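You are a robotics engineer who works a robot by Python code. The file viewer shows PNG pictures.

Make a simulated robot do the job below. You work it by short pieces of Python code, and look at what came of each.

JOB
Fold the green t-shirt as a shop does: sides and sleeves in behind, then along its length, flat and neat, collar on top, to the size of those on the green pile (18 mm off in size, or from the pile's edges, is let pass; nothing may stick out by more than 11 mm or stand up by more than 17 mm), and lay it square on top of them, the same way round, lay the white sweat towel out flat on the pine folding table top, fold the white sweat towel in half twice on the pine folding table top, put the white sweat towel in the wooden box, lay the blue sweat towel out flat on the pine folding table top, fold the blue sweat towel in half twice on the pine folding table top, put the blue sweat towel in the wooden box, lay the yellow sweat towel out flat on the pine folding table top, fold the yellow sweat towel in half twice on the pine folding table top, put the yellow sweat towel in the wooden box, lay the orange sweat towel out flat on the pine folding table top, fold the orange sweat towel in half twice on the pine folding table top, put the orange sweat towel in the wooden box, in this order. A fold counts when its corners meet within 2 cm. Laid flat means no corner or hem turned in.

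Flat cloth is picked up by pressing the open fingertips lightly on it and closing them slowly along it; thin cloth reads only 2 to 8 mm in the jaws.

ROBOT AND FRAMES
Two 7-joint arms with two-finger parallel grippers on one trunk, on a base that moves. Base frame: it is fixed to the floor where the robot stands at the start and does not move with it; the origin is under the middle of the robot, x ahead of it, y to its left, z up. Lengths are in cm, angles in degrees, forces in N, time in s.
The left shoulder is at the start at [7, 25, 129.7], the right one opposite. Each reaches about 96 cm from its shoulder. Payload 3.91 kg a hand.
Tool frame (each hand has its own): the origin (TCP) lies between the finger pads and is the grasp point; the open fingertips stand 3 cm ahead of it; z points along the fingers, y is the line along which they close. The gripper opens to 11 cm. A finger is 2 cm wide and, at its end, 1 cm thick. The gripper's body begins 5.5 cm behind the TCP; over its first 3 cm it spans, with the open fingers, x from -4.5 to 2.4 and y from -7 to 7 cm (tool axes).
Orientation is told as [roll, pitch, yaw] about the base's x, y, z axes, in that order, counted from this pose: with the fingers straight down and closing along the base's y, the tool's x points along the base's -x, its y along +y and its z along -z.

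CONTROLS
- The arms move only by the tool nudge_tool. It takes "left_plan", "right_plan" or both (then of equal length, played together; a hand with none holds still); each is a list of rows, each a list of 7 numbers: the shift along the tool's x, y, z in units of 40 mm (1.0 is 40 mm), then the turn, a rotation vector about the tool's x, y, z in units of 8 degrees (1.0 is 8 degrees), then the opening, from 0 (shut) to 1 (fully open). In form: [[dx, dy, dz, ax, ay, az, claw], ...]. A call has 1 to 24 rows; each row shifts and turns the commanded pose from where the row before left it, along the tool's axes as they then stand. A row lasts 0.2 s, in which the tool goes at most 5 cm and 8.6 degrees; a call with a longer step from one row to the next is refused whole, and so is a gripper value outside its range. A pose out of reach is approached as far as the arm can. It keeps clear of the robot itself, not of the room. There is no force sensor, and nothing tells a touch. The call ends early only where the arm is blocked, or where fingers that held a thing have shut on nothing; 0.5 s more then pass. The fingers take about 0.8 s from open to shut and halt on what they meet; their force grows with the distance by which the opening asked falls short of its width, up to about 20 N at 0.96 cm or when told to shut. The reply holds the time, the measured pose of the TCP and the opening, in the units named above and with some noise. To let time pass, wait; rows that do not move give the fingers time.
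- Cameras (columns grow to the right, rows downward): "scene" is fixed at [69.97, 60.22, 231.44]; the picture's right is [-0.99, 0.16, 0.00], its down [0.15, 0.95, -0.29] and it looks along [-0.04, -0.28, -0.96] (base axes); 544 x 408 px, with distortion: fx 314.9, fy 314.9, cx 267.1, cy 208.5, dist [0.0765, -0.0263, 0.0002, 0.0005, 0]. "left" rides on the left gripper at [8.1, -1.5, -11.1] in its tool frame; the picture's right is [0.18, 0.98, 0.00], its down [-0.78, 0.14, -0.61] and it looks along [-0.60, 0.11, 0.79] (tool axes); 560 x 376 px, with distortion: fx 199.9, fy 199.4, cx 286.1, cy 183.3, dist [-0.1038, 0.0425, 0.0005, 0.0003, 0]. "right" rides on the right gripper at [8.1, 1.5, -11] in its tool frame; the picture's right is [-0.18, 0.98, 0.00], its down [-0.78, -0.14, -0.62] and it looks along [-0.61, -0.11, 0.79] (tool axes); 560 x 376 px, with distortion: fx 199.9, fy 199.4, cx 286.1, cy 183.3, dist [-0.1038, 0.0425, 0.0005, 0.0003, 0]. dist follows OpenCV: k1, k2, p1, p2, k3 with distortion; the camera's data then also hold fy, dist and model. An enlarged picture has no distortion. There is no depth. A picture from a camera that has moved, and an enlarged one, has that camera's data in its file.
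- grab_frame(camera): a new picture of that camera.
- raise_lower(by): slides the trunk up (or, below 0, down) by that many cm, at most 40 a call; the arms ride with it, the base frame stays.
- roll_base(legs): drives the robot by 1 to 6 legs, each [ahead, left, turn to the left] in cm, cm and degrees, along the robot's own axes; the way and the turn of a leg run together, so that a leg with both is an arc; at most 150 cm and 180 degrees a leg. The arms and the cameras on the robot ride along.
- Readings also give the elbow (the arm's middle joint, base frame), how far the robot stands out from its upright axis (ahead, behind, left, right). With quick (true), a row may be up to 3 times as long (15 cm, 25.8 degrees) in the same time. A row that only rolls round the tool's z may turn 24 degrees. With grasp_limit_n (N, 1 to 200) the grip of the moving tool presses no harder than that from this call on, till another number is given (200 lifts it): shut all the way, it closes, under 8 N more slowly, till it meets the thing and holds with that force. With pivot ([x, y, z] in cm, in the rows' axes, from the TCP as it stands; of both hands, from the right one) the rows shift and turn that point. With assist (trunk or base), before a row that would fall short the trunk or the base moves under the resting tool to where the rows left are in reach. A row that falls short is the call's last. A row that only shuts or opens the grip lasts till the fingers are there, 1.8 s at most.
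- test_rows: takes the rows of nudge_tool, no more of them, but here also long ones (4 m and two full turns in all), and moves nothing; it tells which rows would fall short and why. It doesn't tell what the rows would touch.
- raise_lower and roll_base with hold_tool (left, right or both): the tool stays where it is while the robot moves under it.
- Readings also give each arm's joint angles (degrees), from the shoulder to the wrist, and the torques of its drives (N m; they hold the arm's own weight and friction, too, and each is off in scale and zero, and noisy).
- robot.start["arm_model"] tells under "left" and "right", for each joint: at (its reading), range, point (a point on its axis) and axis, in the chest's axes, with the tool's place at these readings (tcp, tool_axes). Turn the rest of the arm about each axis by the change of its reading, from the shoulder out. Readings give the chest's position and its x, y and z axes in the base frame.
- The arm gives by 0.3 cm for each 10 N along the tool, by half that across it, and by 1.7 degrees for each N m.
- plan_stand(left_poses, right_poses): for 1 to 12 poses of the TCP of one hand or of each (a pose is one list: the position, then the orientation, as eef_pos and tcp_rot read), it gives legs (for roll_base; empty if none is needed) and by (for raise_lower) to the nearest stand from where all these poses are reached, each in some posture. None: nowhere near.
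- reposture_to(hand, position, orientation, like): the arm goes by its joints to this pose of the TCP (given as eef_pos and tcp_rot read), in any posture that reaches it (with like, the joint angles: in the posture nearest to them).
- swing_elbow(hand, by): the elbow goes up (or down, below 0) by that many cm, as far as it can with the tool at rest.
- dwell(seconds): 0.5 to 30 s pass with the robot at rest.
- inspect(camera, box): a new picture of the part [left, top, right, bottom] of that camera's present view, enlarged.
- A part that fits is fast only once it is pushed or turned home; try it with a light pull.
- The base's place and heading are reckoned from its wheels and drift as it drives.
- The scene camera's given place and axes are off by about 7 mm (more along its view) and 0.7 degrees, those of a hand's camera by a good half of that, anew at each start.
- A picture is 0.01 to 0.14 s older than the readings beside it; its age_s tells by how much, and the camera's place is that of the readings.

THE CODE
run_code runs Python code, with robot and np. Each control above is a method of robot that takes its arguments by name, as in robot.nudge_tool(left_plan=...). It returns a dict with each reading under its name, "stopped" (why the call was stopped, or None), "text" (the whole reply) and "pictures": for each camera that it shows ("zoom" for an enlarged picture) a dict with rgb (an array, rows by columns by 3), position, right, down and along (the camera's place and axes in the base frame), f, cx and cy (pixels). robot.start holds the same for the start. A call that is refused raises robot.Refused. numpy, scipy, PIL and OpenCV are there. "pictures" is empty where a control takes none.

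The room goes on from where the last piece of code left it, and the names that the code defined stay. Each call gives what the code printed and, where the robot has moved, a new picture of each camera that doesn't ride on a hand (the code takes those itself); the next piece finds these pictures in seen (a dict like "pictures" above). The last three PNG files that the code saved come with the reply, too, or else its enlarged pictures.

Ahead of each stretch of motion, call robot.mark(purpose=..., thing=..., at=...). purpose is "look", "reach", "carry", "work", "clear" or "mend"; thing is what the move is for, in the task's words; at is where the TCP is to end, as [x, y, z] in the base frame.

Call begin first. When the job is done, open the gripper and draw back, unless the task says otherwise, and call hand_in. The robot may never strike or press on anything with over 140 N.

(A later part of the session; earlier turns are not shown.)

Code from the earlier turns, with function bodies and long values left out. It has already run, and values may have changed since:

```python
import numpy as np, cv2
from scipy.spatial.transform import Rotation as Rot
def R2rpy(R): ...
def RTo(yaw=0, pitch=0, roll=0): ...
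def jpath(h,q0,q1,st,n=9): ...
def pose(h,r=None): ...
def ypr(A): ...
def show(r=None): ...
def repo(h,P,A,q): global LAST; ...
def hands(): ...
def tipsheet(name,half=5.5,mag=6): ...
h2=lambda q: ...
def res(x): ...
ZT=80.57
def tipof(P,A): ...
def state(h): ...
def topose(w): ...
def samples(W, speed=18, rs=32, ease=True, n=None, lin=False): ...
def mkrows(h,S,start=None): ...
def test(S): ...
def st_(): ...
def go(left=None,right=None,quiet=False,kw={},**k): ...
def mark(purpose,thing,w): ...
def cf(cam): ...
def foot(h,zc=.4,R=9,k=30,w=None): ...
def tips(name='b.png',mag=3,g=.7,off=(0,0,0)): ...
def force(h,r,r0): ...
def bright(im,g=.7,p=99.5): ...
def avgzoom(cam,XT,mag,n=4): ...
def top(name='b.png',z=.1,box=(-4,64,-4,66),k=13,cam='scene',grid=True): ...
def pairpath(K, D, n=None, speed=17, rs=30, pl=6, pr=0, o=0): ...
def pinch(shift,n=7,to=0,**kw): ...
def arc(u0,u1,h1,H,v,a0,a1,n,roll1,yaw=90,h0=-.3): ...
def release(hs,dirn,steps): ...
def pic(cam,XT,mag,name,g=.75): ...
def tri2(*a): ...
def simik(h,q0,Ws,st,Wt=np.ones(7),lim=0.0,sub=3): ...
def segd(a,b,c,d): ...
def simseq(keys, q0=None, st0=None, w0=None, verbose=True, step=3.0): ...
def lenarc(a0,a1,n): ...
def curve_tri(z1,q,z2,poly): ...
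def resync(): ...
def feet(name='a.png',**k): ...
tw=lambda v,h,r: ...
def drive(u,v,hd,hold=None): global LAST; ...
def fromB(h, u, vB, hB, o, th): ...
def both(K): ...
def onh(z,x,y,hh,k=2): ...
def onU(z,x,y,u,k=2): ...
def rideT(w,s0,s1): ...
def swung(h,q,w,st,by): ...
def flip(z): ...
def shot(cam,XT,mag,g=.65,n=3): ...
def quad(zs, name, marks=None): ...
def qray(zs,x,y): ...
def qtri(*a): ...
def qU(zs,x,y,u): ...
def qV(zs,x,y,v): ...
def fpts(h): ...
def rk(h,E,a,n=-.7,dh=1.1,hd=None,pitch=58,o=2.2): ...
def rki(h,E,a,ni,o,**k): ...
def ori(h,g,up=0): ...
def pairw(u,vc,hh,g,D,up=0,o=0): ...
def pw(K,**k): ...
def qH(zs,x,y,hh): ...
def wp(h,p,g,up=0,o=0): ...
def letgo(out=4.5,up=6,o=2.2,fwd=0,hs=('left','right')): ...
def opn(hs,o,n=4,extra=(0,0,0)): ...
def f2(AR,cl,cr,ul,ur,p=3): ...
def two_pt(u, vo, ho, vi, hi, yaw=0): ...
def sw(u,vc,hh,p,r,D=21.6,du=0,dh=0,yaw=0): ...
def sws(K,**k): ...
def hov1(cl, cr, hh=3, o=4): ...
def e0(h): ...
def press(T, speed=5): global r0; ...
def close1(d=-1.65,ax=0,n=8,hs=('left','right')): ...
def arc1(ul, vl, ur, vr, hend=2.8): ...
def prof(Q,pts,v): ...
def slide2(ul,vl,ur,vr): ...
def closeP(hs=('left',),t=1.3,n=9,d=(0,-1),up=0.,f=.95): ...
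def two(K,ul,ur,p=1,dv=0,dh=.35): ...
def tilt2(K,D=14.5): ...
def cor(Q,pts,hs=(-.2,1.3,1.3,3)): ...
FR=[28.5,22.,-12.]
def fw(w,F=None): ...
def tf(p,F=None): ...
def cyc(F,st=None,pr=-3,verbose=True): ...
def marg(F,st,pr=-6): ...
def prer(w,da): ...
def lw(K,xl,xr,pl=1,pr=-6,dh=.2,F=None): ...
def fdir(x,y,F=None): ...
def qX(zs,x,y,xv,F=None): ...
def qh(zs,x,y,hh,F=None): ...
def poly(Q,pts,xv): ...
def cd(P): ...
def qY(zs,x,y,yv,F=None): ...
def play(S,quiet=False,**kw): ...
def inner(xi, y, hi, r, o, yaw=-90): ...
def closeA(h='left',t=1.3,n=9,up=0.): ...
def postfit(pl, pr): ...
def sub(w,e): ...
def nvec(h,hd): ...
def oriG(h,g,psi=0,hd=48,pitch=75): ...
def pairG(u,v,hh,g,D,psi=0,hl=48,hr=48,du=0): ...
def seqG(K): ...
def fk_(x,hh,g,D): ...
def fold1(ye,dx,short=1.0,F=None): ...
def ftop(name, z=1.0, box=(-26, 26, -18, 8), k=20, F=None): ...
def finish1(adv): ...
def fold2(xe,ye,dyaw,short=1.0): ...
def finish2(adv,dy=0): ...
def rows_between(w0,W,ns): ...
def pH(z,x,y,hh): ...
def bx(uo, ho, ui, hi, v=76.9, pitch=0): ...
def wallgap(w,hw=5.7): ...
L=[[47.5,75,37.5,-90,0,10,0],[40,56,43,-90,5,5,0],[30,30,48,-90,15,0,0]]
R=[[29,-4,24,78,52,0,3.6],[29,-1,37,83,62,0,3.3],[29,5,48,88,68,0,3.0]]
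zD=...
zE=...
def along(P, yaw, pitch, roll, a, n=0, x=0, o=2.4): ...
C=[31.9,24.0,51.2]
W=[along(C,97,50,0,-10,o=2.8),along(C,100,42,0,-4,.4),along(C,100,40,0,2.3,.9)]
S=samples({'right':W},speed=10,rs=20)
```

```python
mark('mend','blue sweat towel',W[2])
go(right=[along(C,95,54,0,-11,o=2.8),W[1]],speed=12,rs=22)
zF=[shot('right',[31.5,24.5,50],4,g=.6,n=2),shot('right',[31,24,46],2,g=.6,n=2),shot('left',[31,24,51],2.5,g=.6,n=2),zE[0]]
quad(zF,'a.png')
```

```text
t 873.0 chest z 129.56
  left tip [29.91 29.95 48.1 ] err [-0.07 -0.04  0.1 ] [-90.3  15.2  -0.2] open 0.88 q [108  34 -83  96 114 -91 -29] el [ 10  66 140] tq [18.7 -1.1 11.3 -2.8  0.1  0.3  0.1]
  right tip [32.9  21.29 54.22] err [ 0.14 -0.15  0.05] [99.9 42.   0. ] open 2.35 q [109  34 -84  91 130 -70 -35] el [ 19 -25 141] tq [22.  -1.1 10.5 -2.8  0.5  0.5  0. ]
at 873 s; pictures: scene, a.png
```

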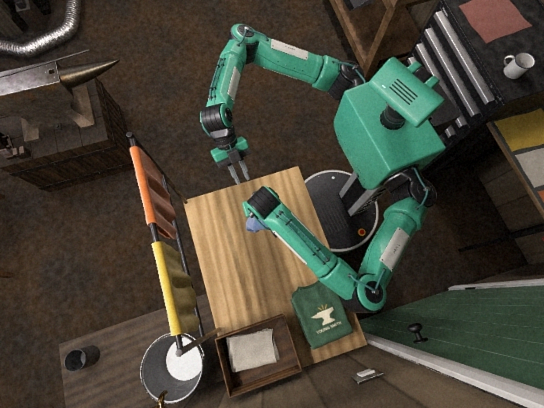

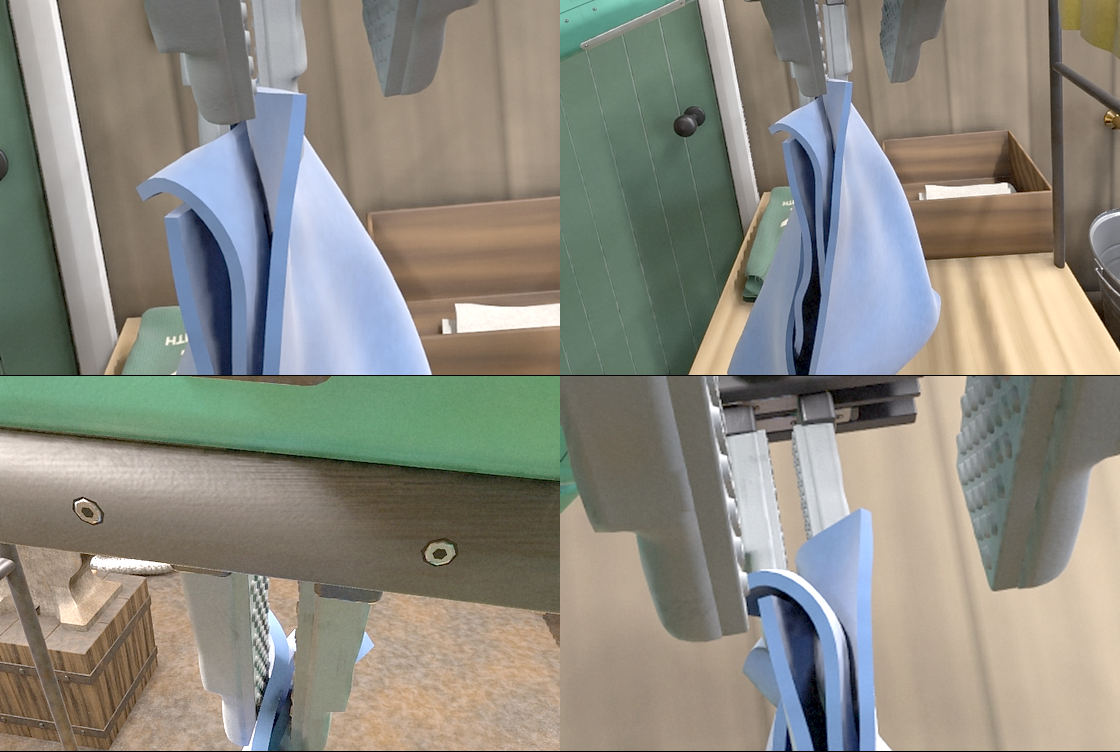

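```python
c4=qtri((zF,(299,95)),(zF,(865,510)));print('L4',c4)
print('L3',qtri((zF,(140,192)),(zF,(750,579))))
print('L2',qtri((zF,(172,215)),(zF,(765,598))))
C=c4[0]
print('L4 edge',[qV(zF,x,y,C[1]-d).tolist() for x,y,d in((288,170,.3),(280,230,.6),(272,320,1))])
print('L3 arch',[qV(zF,x,y,C[1]-.5).tolist() for x,y in((185,178),(215,205),(238,250),(246,300))])
print('hem far end',qV(zF,256,88,C[1]+3),qV(zF,800,556,C[1]+3))
```

```text
L4 (array([32.25, 26.1 , 51.59]), array([0.09, 0.09]))
L3 (array([28.07, 24.34, 49.93]), array([0.28, 0.28]))
L2 (array([28.6 , 24.51, 49.21]), array([0.08, 0.08]))
L4 edge [[31.62, 25.8, 49.58], [31.2, 25.5, 47.95], [30.68, 25.1, 45.47]]
L3 arch [[28.73, 25.6, 49.73], [29.46, 25.6, 48.83], [29.91, 25.6, 47.39], [29.92, 25.6, 45.81]]
hem far end [30.51 29.1  50.86] [30.26 29.1  50.79]
at 873 s; pictures: none, as the robot has not moved
```

```python
un=lambda x:np.array(x,float)/np.linalg.norm(x)
def oriZY(z,y):
    z=un(z);y=un(np.array(y)-z*(z@y));return list(ypr(np.stack([np.cross(y,z),y,z],1)))
e1=un([-.55,-.25,-2.02]);b=np.array([-1.45,3.0,-.75]);e2=un(b-e1*(b@e1));nn=un(np.cross(e1,e2));print(e1,e2,nn)
zz=un(.68*e1+.73*e2);ori=oriZY(zz,-nn);print(np.round(ori,1))
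Tg=C+1.9*e1+1.2*e2
w2=[*(Tg+.8*nn),*ori,2.2];w1=[*(Tg+.8*nn-3.2*zz),*ori,2.2]
print(np.round([w1,w2],1))
eR=e0('right')
S=samples({'right':[sub(w1,eR),sub(w2,eR)]},speed=5,rs=16);print(test(S));play(S)
zF=[shot('right',[31.5,26.5,50],4,g=.6,n=2),shot('right',[31,26,46],2,g=.6,n=2),shot('left',[31,26,50],2.5,g=.6,n=2)]
quad(zF,'a.png')
```

```text
[-0.26 -0.12 -0.96] [-0.38  0.93 -0.01] [ 0.89  0.36 -0.29]
[95.3 43.9 23.4]
[[33.5 25.4 51.6 95.3 43.9 23.4  2.2]
 [32.  27.3 49.5 95.3 43.9 23.4  2.2]]
right 14 rows, max step 1.0 3.7
every row is in reach
t 876.3 chest z 129.48
  left tip [29.91 30.   48.08] err [-0.08  0.01  0.08] [-90.3  15.2  -0.2] open 0.88 q [108  34 -83  96 115 -91 -29] el [ 10  66 140] tq [19.4 -1.6 11.8 -3.   0.2  0.3  0.1]
  right tip [31.96 27.35 49.48] err [ 0.09 -0.07  0.01] [95.  43.7 23.6] open 2.35 q [101  22 -84  77 141 -80 -42] el [ 23 -17 137] tq [25.  -0.1 10.4 -1.7  0.6  0.3  0.1]
at 876 s; pictures: scene, a.png
```

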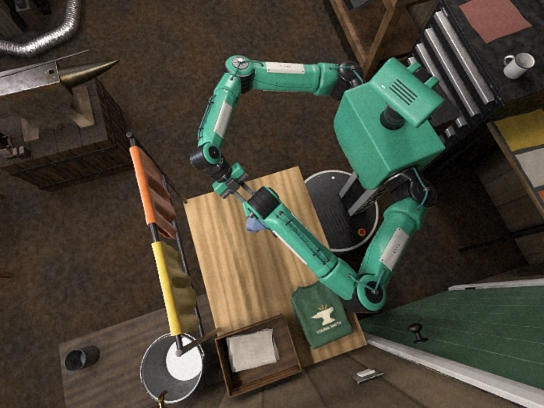

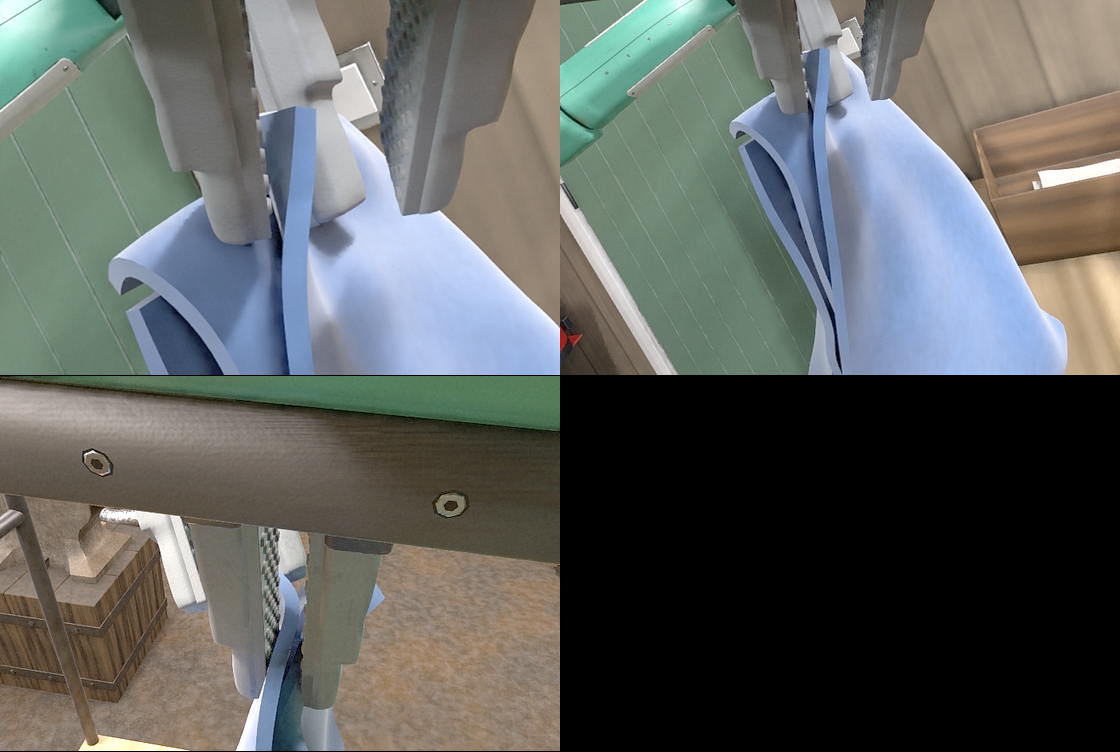

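```python
pinch({'right':-.55*nn},n=5)
zF=[shot('right',[31.5,26.5,50],4,g=.6,n=2),shot('right',[31,26,46],2,g=.6,n=2)]
quad(zF,'a.png')
```

```text
t 877.5 chest z 129.49
  left tip [29.9  29.99 48.09] err [-0.09  0.    0.09] [-90.3  15.2  -0.2] open 0.88 q [108  34 -83  96 115 -91 -29] el [ 10  66 140] tq [19.2 -1.1 11.4 -2.4  0.1  0.3  0.1]
  right tip [31.52 27.17 49.64] err [ 0.14 -0.06 -0.  ] [94.9 43.9 23.6] open 0.37 q [101  22 -84  78 141 -80 -41] el [ 22 -17 137] tq [25.8  0.3 10.5 -1.6  0.7  0.4  0. ]
at 878 s; pictures: scene, a.png
```

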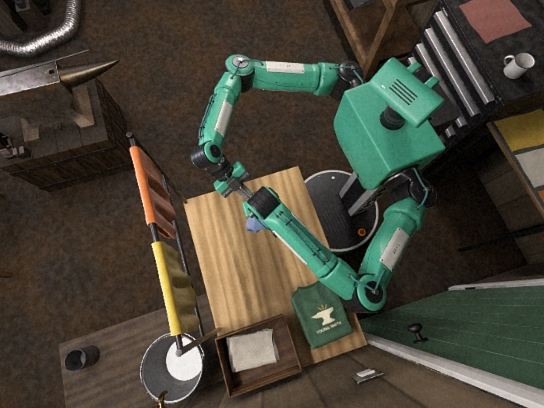

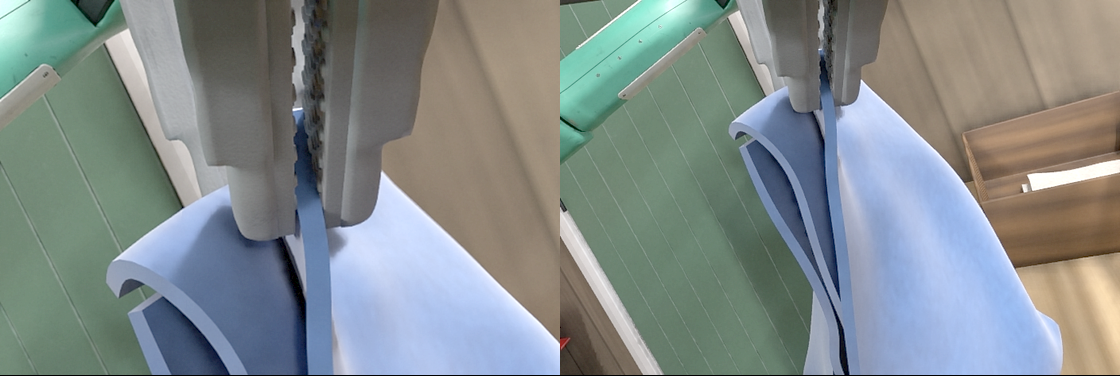

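```python
a=state('left');b=state('right')
mark('mend','blue sweat towel',[30,47,33])
play({'left':rows_between(a,[[a[0]-.5,a[1]+.6,a[2]+.3,-90,15,0,3.6]],[3])},quiet=True)
L=[[29.4,34.5,50.5,-90,22,0,4],[29.5,43,45,-90,42,0,4],[30,48,34,-90,62,0,4]]
R=[[31.3,26.5,50,94,42,20,0],[30.6,24,51,92,35,10,0],[30,22,52,90,28,0,0]]
S=samples({'left':L,'right':R},speed=13,rs=24);print(test(S));play(S)
LAST=robot.dwell(seconds=2.0)
zF=[shot('left',[30,24,30],1.3,g=.6,n=1),shot('right',[30,24,35],1.3,g=.6,n=1),shot('scene',[30,24,32],6,g=.6,n=1),shot('left',[30,27,27],2.5,g=.6,n=1)]
quad(zF,'a.png')
```

```text
left 14 rows, max step 2.7 4.6
right 14 rows, max step 0.7 3.1
every row is in reach
t 883.3 chest z 129.42
  left tip [30.02 47.99 34.03] err [ 0.04 -0.    0.01] [-90.   62.3  -0.3] open 4.03 q [ 74  64 -74  93 143 -72 -79] el [ -5  79 125] tq [15.4  4.5 12.   1.9  0.8  0.4  0. ]
  right tip [30.09 21.89 51.98] err [ 0.09 -0.11 -0.02] [89.7 28.   0.1] open 0.37 q [118  31 -93  97 124 -71 -17] el [ 17 -23 146] tq [21.3 -0.7 10.3 -4.5  0.2  0.5  0.1]
at 887 s; pictures: scene, a.png
```

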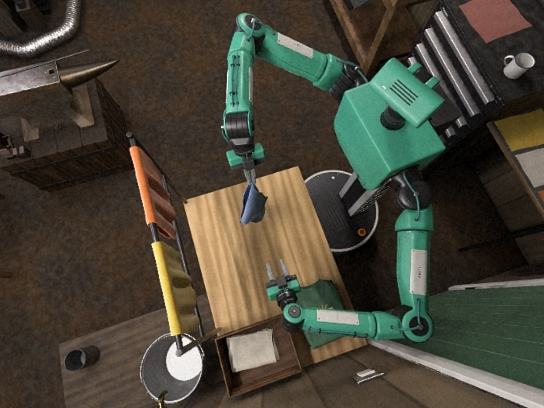

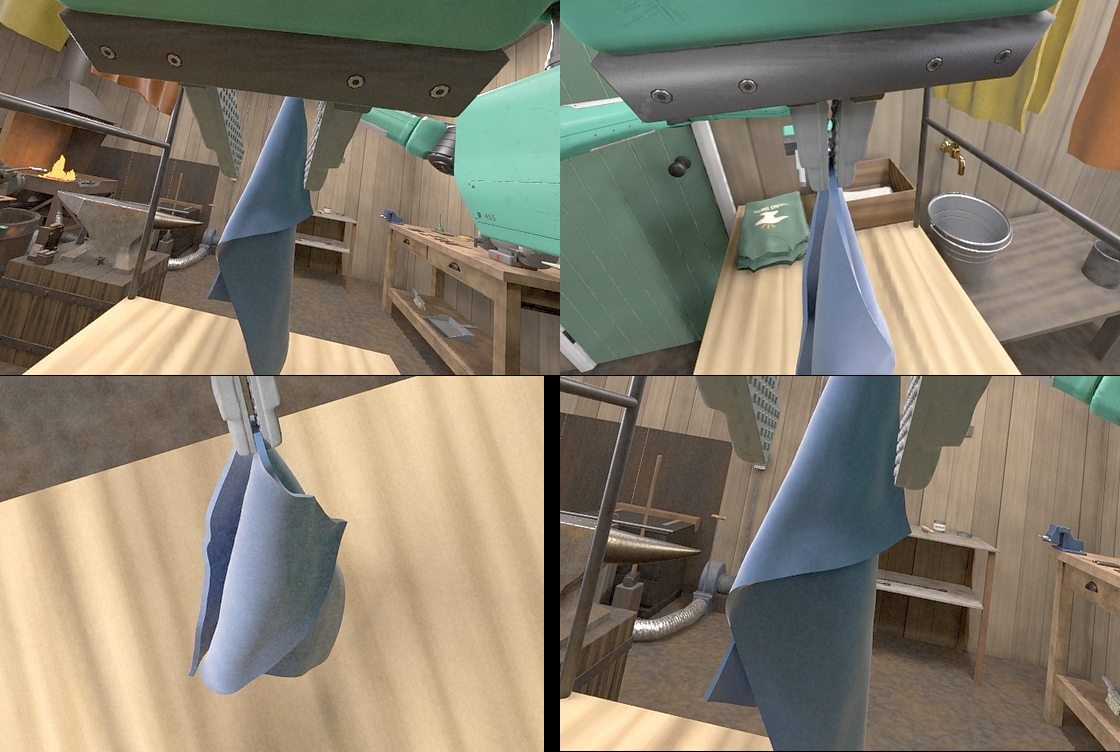

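```python
zG=[shot('left',[26,23,27],3.5,g=.55,n=1),shot('scene',[28,23,27],11,g=.55,n=1),shot('right',[27,23,27],3.5,g=.55,n=1),shot('left',[26,23,27],3.5,g=.55,n=1)]
quad(zG,'a.png')
print(qtri((zF,(911,533)),(zF,(347,521))))
print(qtri((zF,(707,701)),(zF,(191,676))))
```

```text
(array([23.94, 20.35, 28.66]), array([0.04, 0.04]))
(array([37.83, 23.76, 13.46]), array([0.64, 0.64]))
at 892 s; pictures: a.png
```

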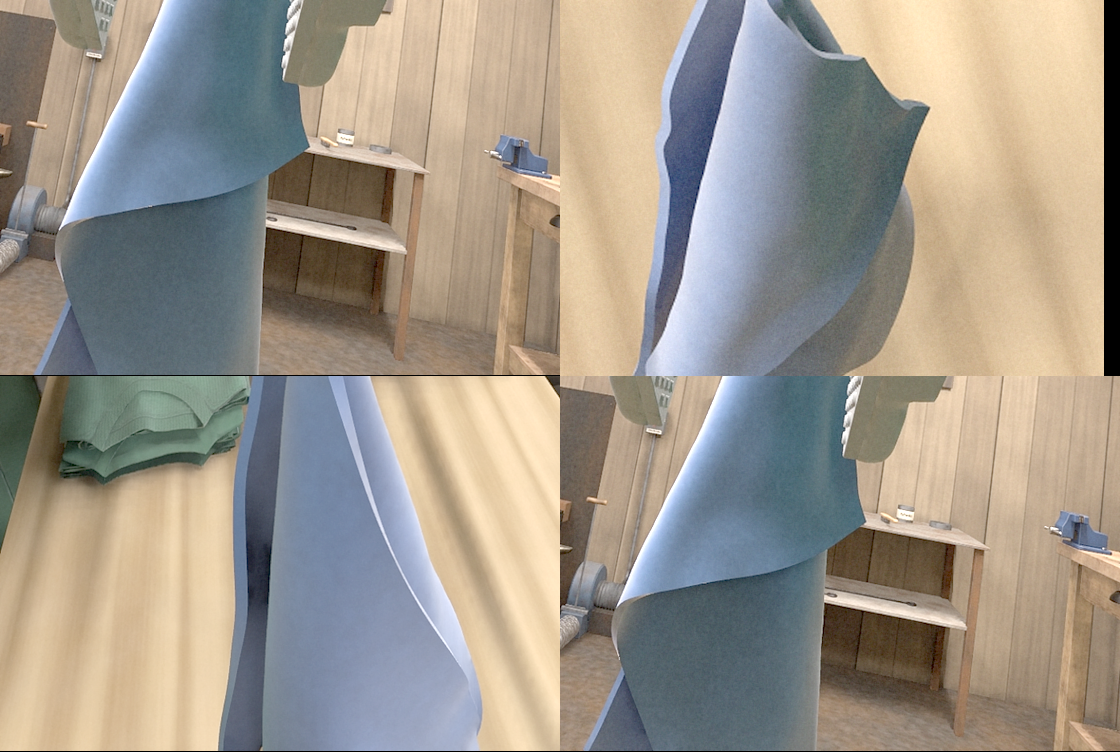

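```python
L=[[30,45,32.5,-72,68,0,4],[31,39,32,-57,72,0,4]]
R=[[33.5,21,52,28,18,0,0],[37,20,52,-35,10,0,0]]
S=samples({'left':L,'right':R},speed=13,rs=31);print(test(S));play(S)
LAST=robot.dwell(seconds=2.0)
zG=[shot('left',[39,26,29],2.2,g=.55,n=1),shot('scene',[38,24,29],9,g=.55,n=1),shot('right',[38,24,30],2.5,g=.55,n=1),shot('left',[39,26,29],2.2,g=.55,n=1)]
quad(zG,'a.png')
```

```text
left 23 rows, max step 0.7 2.0
right 23 rows, max step 0.4 6.2
every row is in reach
t 897.7 chest z 129.5
  left tip [31.01 38.98 32.11] err [ 0.02 -0.02  0.11] [-57.4  72.    0.2] open 4.03 q [ 71  69 -83 118 127 -17 -51] el [ -9  80 124] tq [13.   4.9 10.8  2.6  0.1  1.   0.1]
  right tip [37.11 19.91 51.92] err [ 0.11 -0.08 -0.08] [-34.9  10.   -0.2] open 0.37 q [ 136    8 -122   78  129  -84   94] el [ 13  -9 157] tq [22.1  3.   7.  -7.3 -0.1  0.   0.1]
at 900 s; pictures: scene, a.png
```

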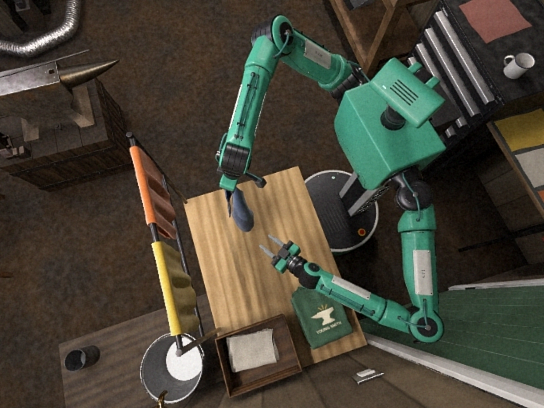

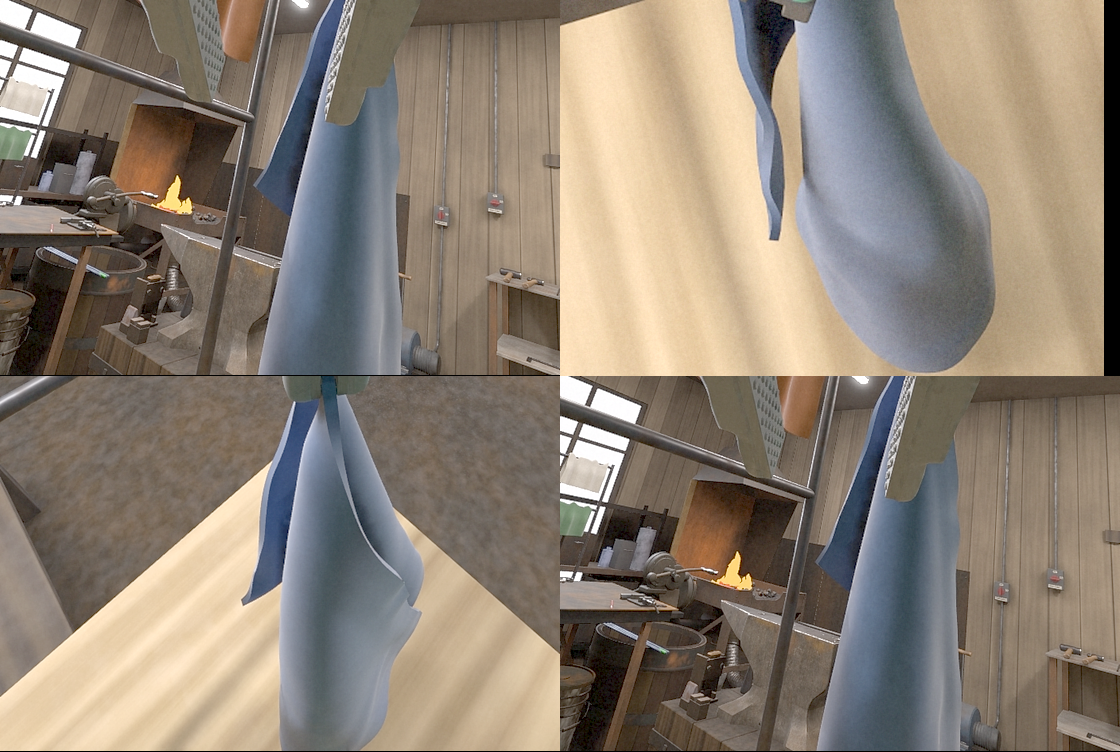

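```python
B,e=qtri((zG,(254,185)),(zG,(773,240)),(zG,(243,604)));print(B,e)
print(qtri((zG,(254,185)),(zG,(773,240))),qtri((zG,(254,185)),(zG,(243,604))),qtri((zG,(773,240)),(zG,(243,604))))
print('long edge (left cam) on planes',[qU(zG,291,215,u).tolist() for u in (B[0]-1,B[0],B[0]+1)])
print('long edge right cam',[qH(zG,282,585,hh).tolist() for hh in (B[2]-1,B[2]-2,B[2]-3)])
print('hem',[qH(zG,x,y,hh).tolist() for x,y,hh in((767,185,B[2]+2.5),(762,125,B[2]+6))])
print('roll side',[qH(zG,x,y,B[2]).tolist() for x,y in((802,120),(803,180),(830,220))])
```

```text
[41.23 24.71 28.12] [0.57 0.52 0.28]
(array([41.42, 24.56, 28.15]), array([0.51, 0.51])) (array([41.29, 25.01, 28.01]), array([0.34, 0.34])) (array([40.84, 24.69, 29.07]), array([0.25, 0.25]))
long edge (left cam) on planes [[40.23, 21.5, 26.35], [41.23, 19.92, 26.22], [42.23, 18.33, 26.09]]
long edge right cam [[40.22, 22.06, 27.12], [40.5, 21.93, 26.12], [40.79, 21.8, 25.12]]
hem [[40.51, 22.47, 30.62], [39.88, 20.92, 34.12]]
roll side [[38.26, 19.24, 28.12], [38.99, 21.96, 28.12], [38.36, 24.1, 28.12]]
at 900 s; pictures: none, as the robot has not moved
```

```python
B=np.array([41.3,24.8,28.1])
w1=along(B,-88,80,0,-4.5,.3,-1.2,3.0)
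mark('mend','blue sweat towel',along(B,-88,80,0,2.6,.3,-1.2,3.0))
S=samples({'left':[[37,34,30.8,-74,77,0,3.4],w1]},speed=10,rs=22);print(test(S));play(S)
zH=[shot('left',B,3,g=.55,n=1),shot('scene',B,11,g=.55,n=1),shot('right',B,4,g=.55,n=1),shot('left',B,3,g=.55,n=1)]
quad(zH,'a.png')
```

```text
left 10 rows, max step 2.1 4.3
every row is in reach
t 902.5 chest z 129.58
  left tip [41.43 28.89 30.18] err [-0.01 -0.14  0.11] [-87.5  80.2  -0.8] open 3.12 q [ 60  35 -62  76 141 -61 -81] el [  7  67 114] tq [20.6  4.  10.2  6.1  0.9  0.4  0. ]
  right tip [37.09 19.89 51.95] err [ 0.09 -0.1  -0.05] [-34.8  10.1  -0.2] open 0.37 q [ 136    8 -122   78  129  -84   94] el [ 13  -9 158] tq [21.4  3.6  7.2 -7.4 -0.1  0.1  0.1]
at 903 s; pictures: scene, a.png
```

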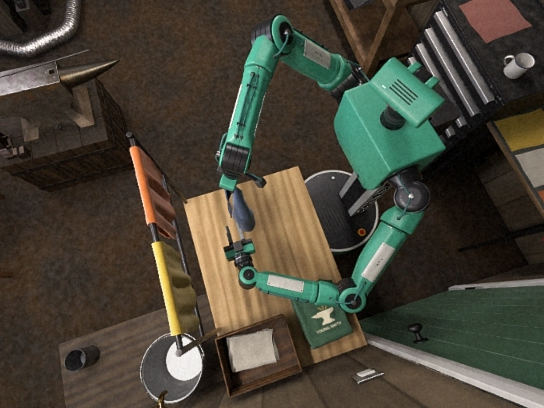

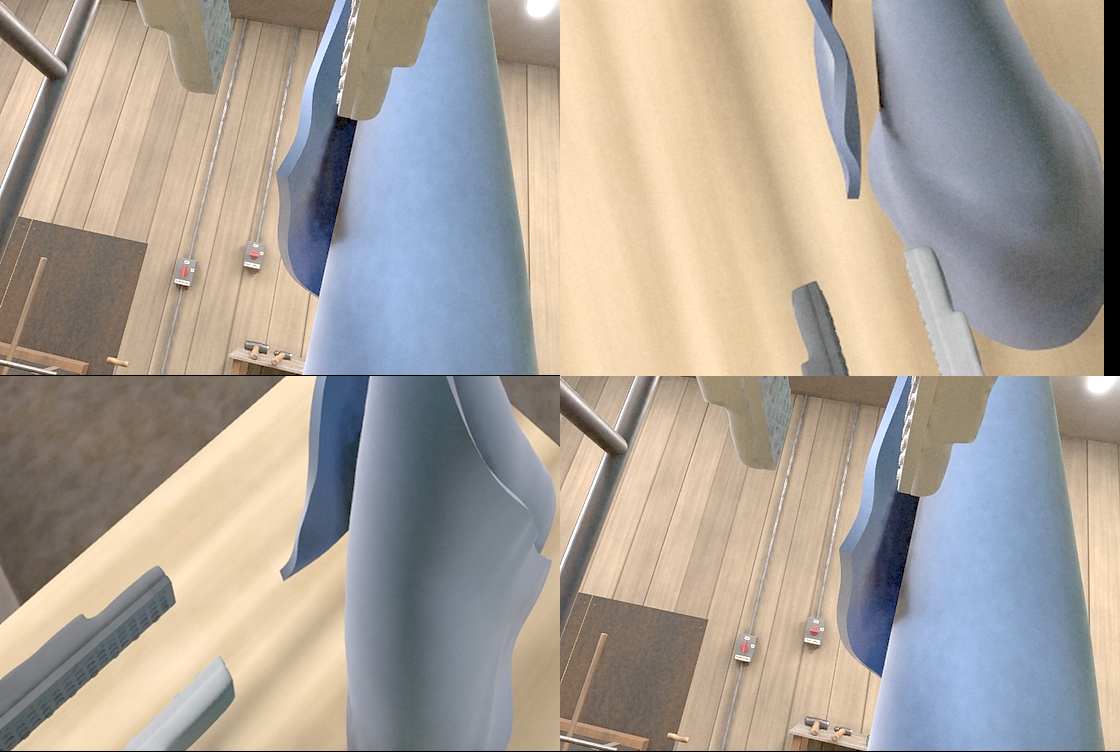

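```python
t1=qH(zH,808,284,31.1);t2=qH(zH,916,249,31.1);tip=tipof(*pose('left'))-[0,0,ZT]
off=tip-(t1+t2)/2;print('scene tips',t1,t2,'told',tip.round(2),'off',off.round(2))
Bs=qH(zH,853,198,28.2);print('scene B',Bs,'->',Bs[:2]+off[:2])
print('left ray',qV(zH,283,175,Bs[1]+off[1]))
print('tri L/R',qtri((zH,(283,175)),(zH,(283,578))),'L/L',qtri((zH,(283,175)),(zG,(254,185))))
print('long edge',qH(zH,855,130,27.4),'hem',qH(zH,838,150,30.5),qH(zH,838,70,34))
```

```text
scene tips [42.86 28.03 31.1 ] [38.82 27.97 31.1 ] told [41.43 28.89 30.18] off [ 0.59  0.89 -0.92]
scene B [40.54 24.63 28.2 ] -> [41.13 25.52]
left ray [41.06 25.52 28.06]
tri L/R (array([40.83, 25.27, 28.02]), array([0.26, 0.26])) L/L (array([41.05, 25.84, 28.05]), array([0.05, 0.05]))
long edge [39.77 21.89 27.4 ] hem [40.49 23.38 30.5 ] [39.58 21.6  34.  ]
at 903 s; pictures: none, as the robot has not moved
```

```python
w2=[41.55,22.7,28.85,-92,80,0,2.6]
play(samples({'left':[sub([41.6,26,29.5,-90,80,0,2.7],e0('left')),sub(w2,e0('left'))]},speed=5,rs=10))
B=np.array([41,24.5,28.3])
zH=[shot('left',B,3,g=.55,n=1),shot('scene',B,11,g=.55,n=1),shot('right',B,4,g=.55,n=1)]
quad(zH,'a.png')
```

```text
t 905.1 chest z 129.53
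  left tip [41.52 22.73 28.84] err [-0.04 -0.1   0.07] [-92.7  80.4   0.7] open 2.53 q [ 61  28 -64  73 140 -60 -82] el [ 10  63 113] tq [21.3  1.4 10.7  5.8  0.8  0.4  0.1]
  right tip [37.12 19.87 51.94] err [ 0.12 -0.12 -0.06] [-34.8  10.1  -0.2] open 0.37 q [ 136    8 -122   78  129  -84   94] el [ 13  -9 158] tq [21.8  3.5  7.1 -7.5 -0.   0.1  0.1]
at 906 s; pictures: scene, a.png
```

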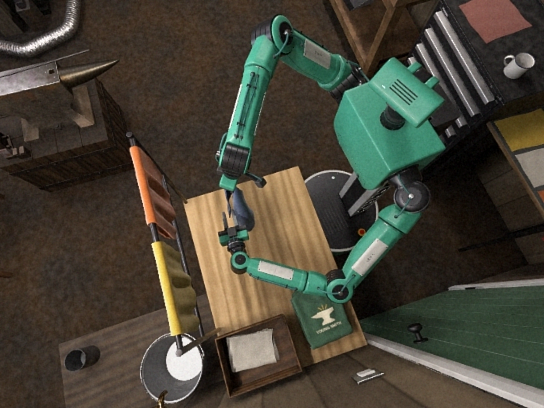

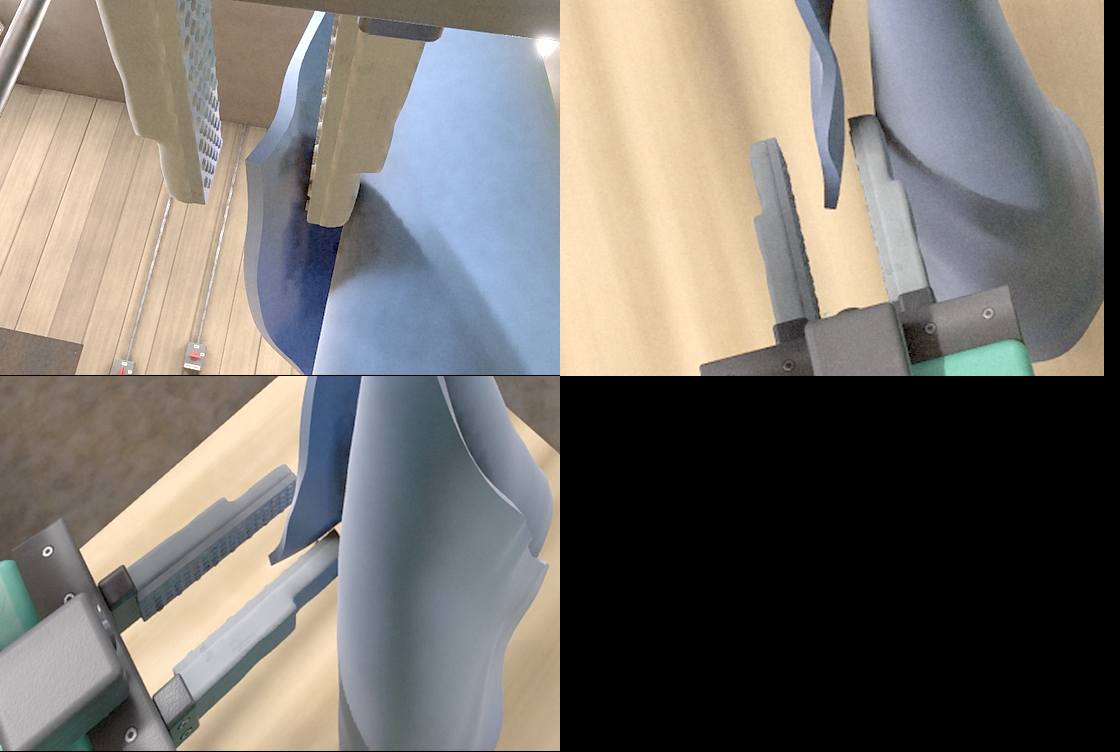

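```python
pinch({'left':[-.55,0,0]},n=5)
def oriH(h,r,p,psi):
    A=RTo(-90 if h=='left' else 90,p,0)
    return list(ypr(Rot.from_euler('z',psi,degrees=True).as_matrix()@Rot.from_euler('y',-r,degrees=True).as_matrix()@A))
def pairH(x,hh,r,D,y=0,pl=15,pr=27):
    return [*fw([x,y+D/2,hh]),*oriH('left',r,pl,FR[2]),0],[*fw([x,y-D/2,hh]),*oriH('right',r,pr,FR[2]),0]
def seqH(K):
    W=[pairH(*k) for k in K];return [w[0] for w in W],[w[1] for w in W]
a=state('left');b=state('right');print(np.linalg.norm(a[:3]-b[:3]))
Lh,Rh=seqH([(17,46,15,23.3),(23,43,23,23.7)])
L=[[43,26,30.5,-94,70,2,0],[45,29,36.5,-98,48,6,0],Lh[0],Lh[1]]
R=[[37.5,18,50.5,-5,14,0,0],[38.5,12,48.5,38,21,-6,0],Rh[0],Rh[1]]
S=samples({'left':L,'right':R},speed=12,rs=30)
print(np.round(np.linalg.norm(S['left'][:,:3]-S['right'][:,:3],axis=1),1));print(np.round(L,1),np.round(R,1));print(test(S))
KD2=[(22.3,39.8,24,23.7),(19,35.3,25,23.7),(1,17,28,23.7),(-13,4.2,30,23.7),(-18.4,1.7,30,23.7)]
Ld,Rd=seqH(KD2)
q,wst=simseq([(str(i),l,r,None) for i,(l,r) in enumerate(zip(L+Ld,R+Rd))])
```

```text
t 907.6 chest z 129.53
  left tip [40.99 22.75 28.85] err [ 0.   -0.09  0.09] [-92.3  80.2  -0.1] open 0.31 q [ 60  29 -64  74 139 -60 -81] el [  9  63 113] tq [20.8  2.1 10.9  6.2  1.   0.2 -0. ]
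  right tip [37.12 19.87 51.94] err [ 0.12 -0.12 -0.06] [-34.8  10.1  -0.2] open 0.37 q [ 136    8 -122   78  129  -84   94] el [ 13  -9 158] tq [21.3  2.8  6.7 -7.6 -0.1  0.1  0. ]
23.768101328215494
[23.7 23.5 23.3 22.9 22.6 22.4 22.1 21.9 21.8 21.7 21.7 21.8 21.8 21.8 21.7 21.6 21.6 21.7 22.  22.4 22.9 23.4 23.6 23.7 23.7 23.7]
[[  43.    26.    30.5  -94.    70.     2.     0. ]
 [  45.    29.    36.5  -98.    48.     6.     0. ]
 [  46.4   28.4   46.  -109.    14.5   15.5    0. ]
 [  52.3   27.    43.  -111.    13.8   23.7    0. ]] [[ 37.5  18.   50.5  -5.   14.    0.    0. ]
 [ 38.5  12.   48.5  38.   21.   -6.    0. ]
 [ 40.4   5.8  46.   82.5  26.  -16.7   0. ]
 [ 46.1   4.1  43.   86.3  24.7 -25.5   0. ]]
left 26 rows, max step 2.5 5.7
right 26 rows, max step 2.4 6.6
every row is in reach
0        err  0.0 gap  46 Lelv  64 L [ 68  30 -67  71 134 -65 -76] [ 11  64 117] R [ 134   15 -118   86  120  -77   70] [ 14 -14 156]
1        err  0.0 gap  43 Lelv  64 L [ 84  30 -76  70 122 -72 -66] [ 13  64 126] R [ 131   30 -115   99  109  -68   31] [ 13 -24 152]
2        err  0.0 gap  39 Lelv  63 L [103  22 -86  69 105 -83 -63] [ 15  59 138] R [ 123   46 -111  103  107  -60  -19] [ 12 -33 145]
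3        err  0.0 gap  39 Lelv  58 L [100  18 -86  63 100 -74 -69] [ 16  56 136] R [ 120   46 -113   99   98  -53  -22] [ 13 -32 143]
4        err  0.0 gap  39 Lelv  58 L [ 97  21 -87  68  98 -70 -67] [ 16  58 135] R [ 118   46 -115  102   93  -49  -18] [ 13 -33 143]
5        err  0.0 gap  39 Lelv  61 L [ 95  26 -89  79  94 -65 -61] [ 15  61 133] R [ 117   47 -119  110   83  -46   -8] [ 13 -33 142]
6        err  0.0 gap  39 Lelv  72 L [  81   46 -100  114   64  -48  -38] [  5  72 125] R [  93   44 -123  134   27  -58   38] [ 17 -31 130]
7        err  0.0 gap  39 Lelv  76 L [  61   57 -105  125   29  -41  -24] [ -3  76 118] R [  66   30 -129  133   -2  -80   53] [ 18 -23 114]
8        err  0.0 gap  39 Lelv  78 L [  53   61 -106  128   18  -40  -20] [ -7  78 117] R [  59   24 -131  132   -7  -87   55] [ 17 -20 109]
at 908 s; pictures: scene
```

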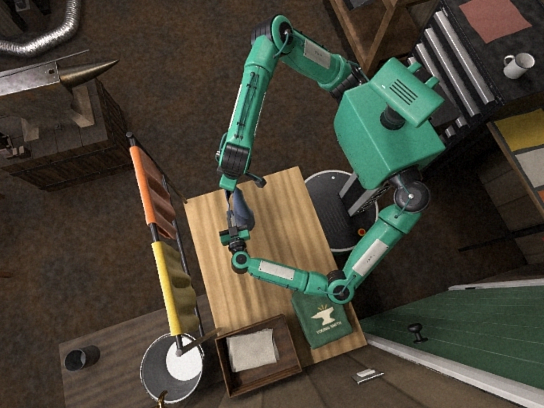

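```python
mark('mend','blue sweat towel',Lh[1])
play(S)
LAST=robot.dwell(seconds=1.5)
zH=[shot('scene',[49,15,30],4.5,g=.6,n=1),shot('left',[49,15,30],1.2,g=.6,n=1),shot('right',[49,15,30],1.2,g=.6,n=1)]
quad(zH,'a.png')
SD=samples({'left':Ld,'right':Rd},speed=15,rs=25);print(test(SD))
```

```text
t 915.4 chest z 129.52
  left tip [52.26 26.9  43.06] err [-0.02 -0.08  0.05] [-111.4   13.8   23.9] open 0.31 q [100  19 -86  64  99 -74 -68] el [ 16  57 136] tq [23.7  0.3 10.9 -0.4 -0.1  0.7  0. ]
  right tip [46.25  3.98 42.93] err [ 0.12 -0.12 -0.06] [ 86.   24.7 -25. ] open 0.37 q [ 119   46 -112   99   98  -54  -22] el [ 12 -33 143] tq [20.  -4.6 10.8 -3.9 -0.2  0.6  0. ]
left 23 rows, max step 3.0 0.6
right 23 rows, max step 3.0 0.6
every row is in reach
at 919 s; pictures: scene, a.png
```

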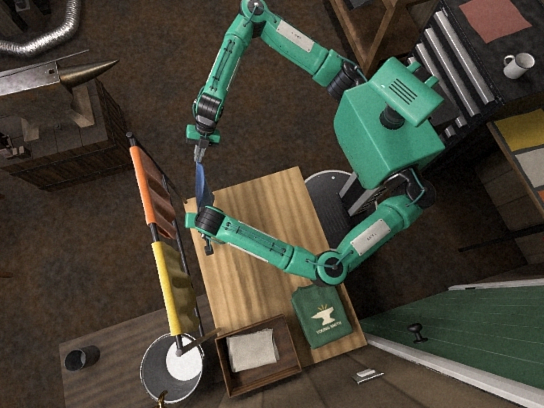

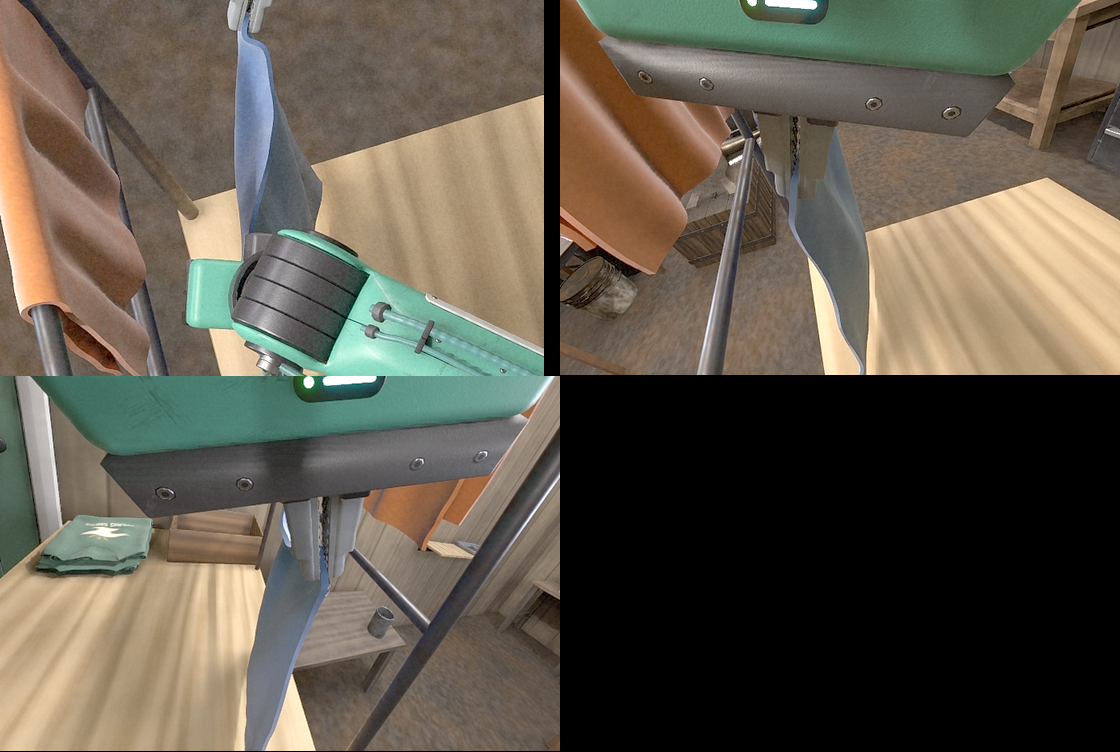

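```python
mark('work','blue sweat towel',Ld[-1])
play(SD)
top('b.png',z=.1,box=(-4,58,-4,48),k=15)
zH=[shot('left',fw([-19,11,1]),1.8,g=.6,n=1),shot('right',fw([-19,-11,1]),1.8,g=.6,n=1)]
quad(zH,'a.png')
```

```text
t 924.6 chest z 129.52
  left tip [12.36 37.73  1.75] err [0.06 0.03 0.05] [-112.8   13.    30.9] open 0.31 q [  53   61 -106  128   18  -41  -19] el [ -7  78 117] tq [ 9.8  6.4  7.2  7.7 -0.4  0.5  0.1]
  right tip [ 6.07 14.79  1.76] err [-0.08 -0.02  0.07] [ 89.2  23.  -32.8] open 0.37 q [  55   28 -126  132   -9  -86   49] el [ 14 -22 108] tq [12.8  1.6  5.5  7.6 -0.4 -0.   0. ]
at 925 s; pictures: scene, b.png, a.png
```

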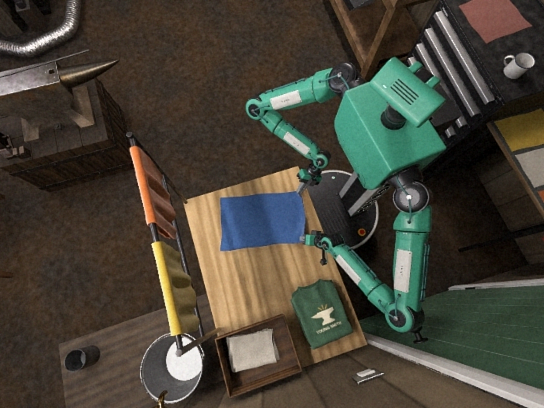

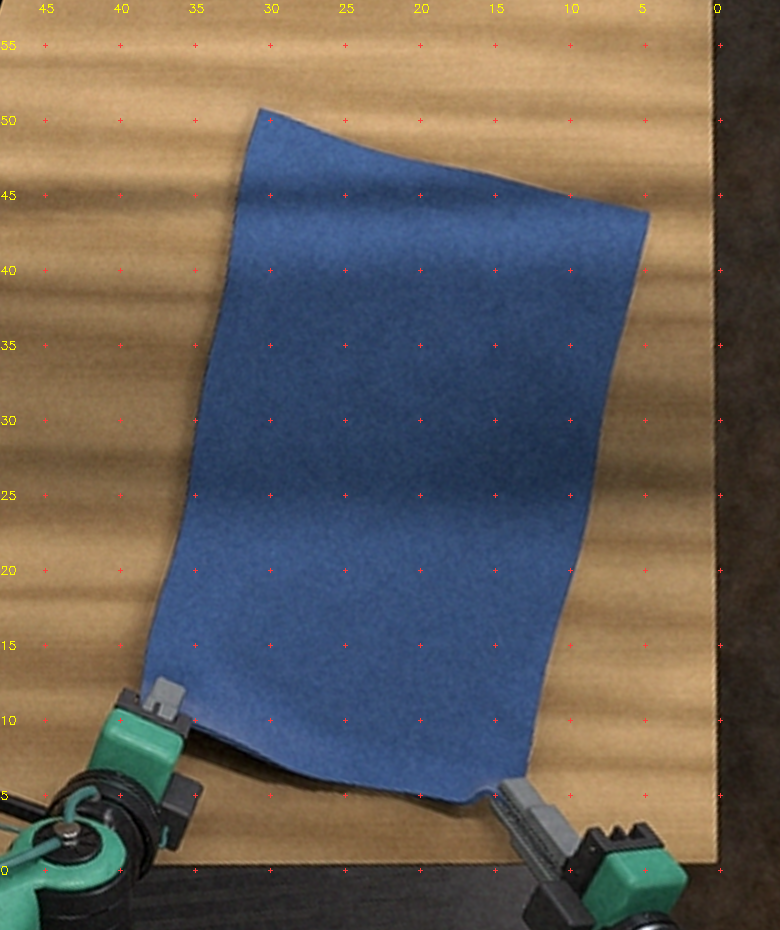

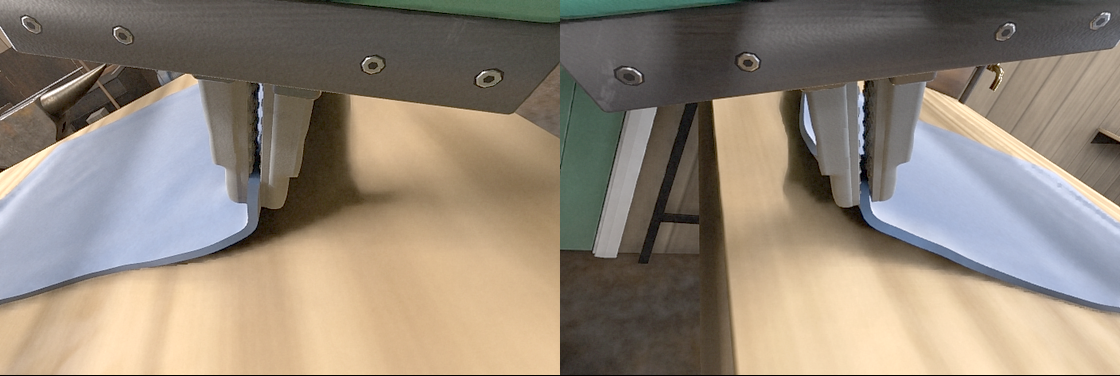

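```python
def wH(x,hh,r,D,o,pl=15,pr=27):
    l,r_=pairH(x,hh,r,D,0,pl,pr);l[6]=r_[6]=o;return l,r_
K=[wH(-18.9,1.7,28,23.7,1.6),wH(-20.0,1.9,19,23.7,4.2),wH(-20.2,2.4,15,23.7,4.8),wH(-19.5,6,10,23.7,4.6,12,20)]
S={'left':rows_between(state('left'),[k[0] for k in K],[2,4,2,3]),'right':rows_between(state('right'),[k[1] for k in K],[2,4,2,3])}
mark('clear','blue sweat towel',K[-1][0]);print(test(S));play(S,quiet=True)
L=[fw([-19,14,8,-60,8,4,4.2]),fw([-18.3,14,8,-25,4,0,4]),fw([-17.8,12.5,7,0,2,-3,4])]
R=[fw([-8,-8,10,65,14,-6,4.2]),fw([8,3,10,30,7,-4,4]),fw([17.3,11.5,7,0,3,-3,4])]
S=samples({'left':L,'right':R},speed=16,rs=31);print(test(S))
mark('reach','blue sweat towel',L[-1]);play(S)
top('b.png',z=-.1,box=(-4,58,-4,48),k=15)
feet('a.png',zc=0)
```

```text
left 11 rows, max step 1.3 2.3
right 11 rows, max step 1.3 2.9
every row is in reach
left 19 rows, max step 0.7 5.9
right 19 rows, max step 3.5 6.1
every row is in reach
t 932.4 chest z 129.45
  left tip [13.1  38.25  7.11] err [0.06 0.07 0.11] [-15.4   2.1  -3. ] open 4.18 q [ 63  50 -95 127  60 -77  59] el [  1  74 117] tq [13.8  3.5  8.6  5.7 -0.1  0.1  0.1]
  right tip [46.69 28.02  6.91] err [ 0.   -0.09 -0.09] [-14.9   3.   -3.3] open 4.16 q [ 72  -6 -86  38  69 -81  66] el [ 21   2 117] tq [27.3 -3.   6.8  2.5  0.1  0.   0.1]
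at 932 s; pictures: scene, b.png, a.png
```

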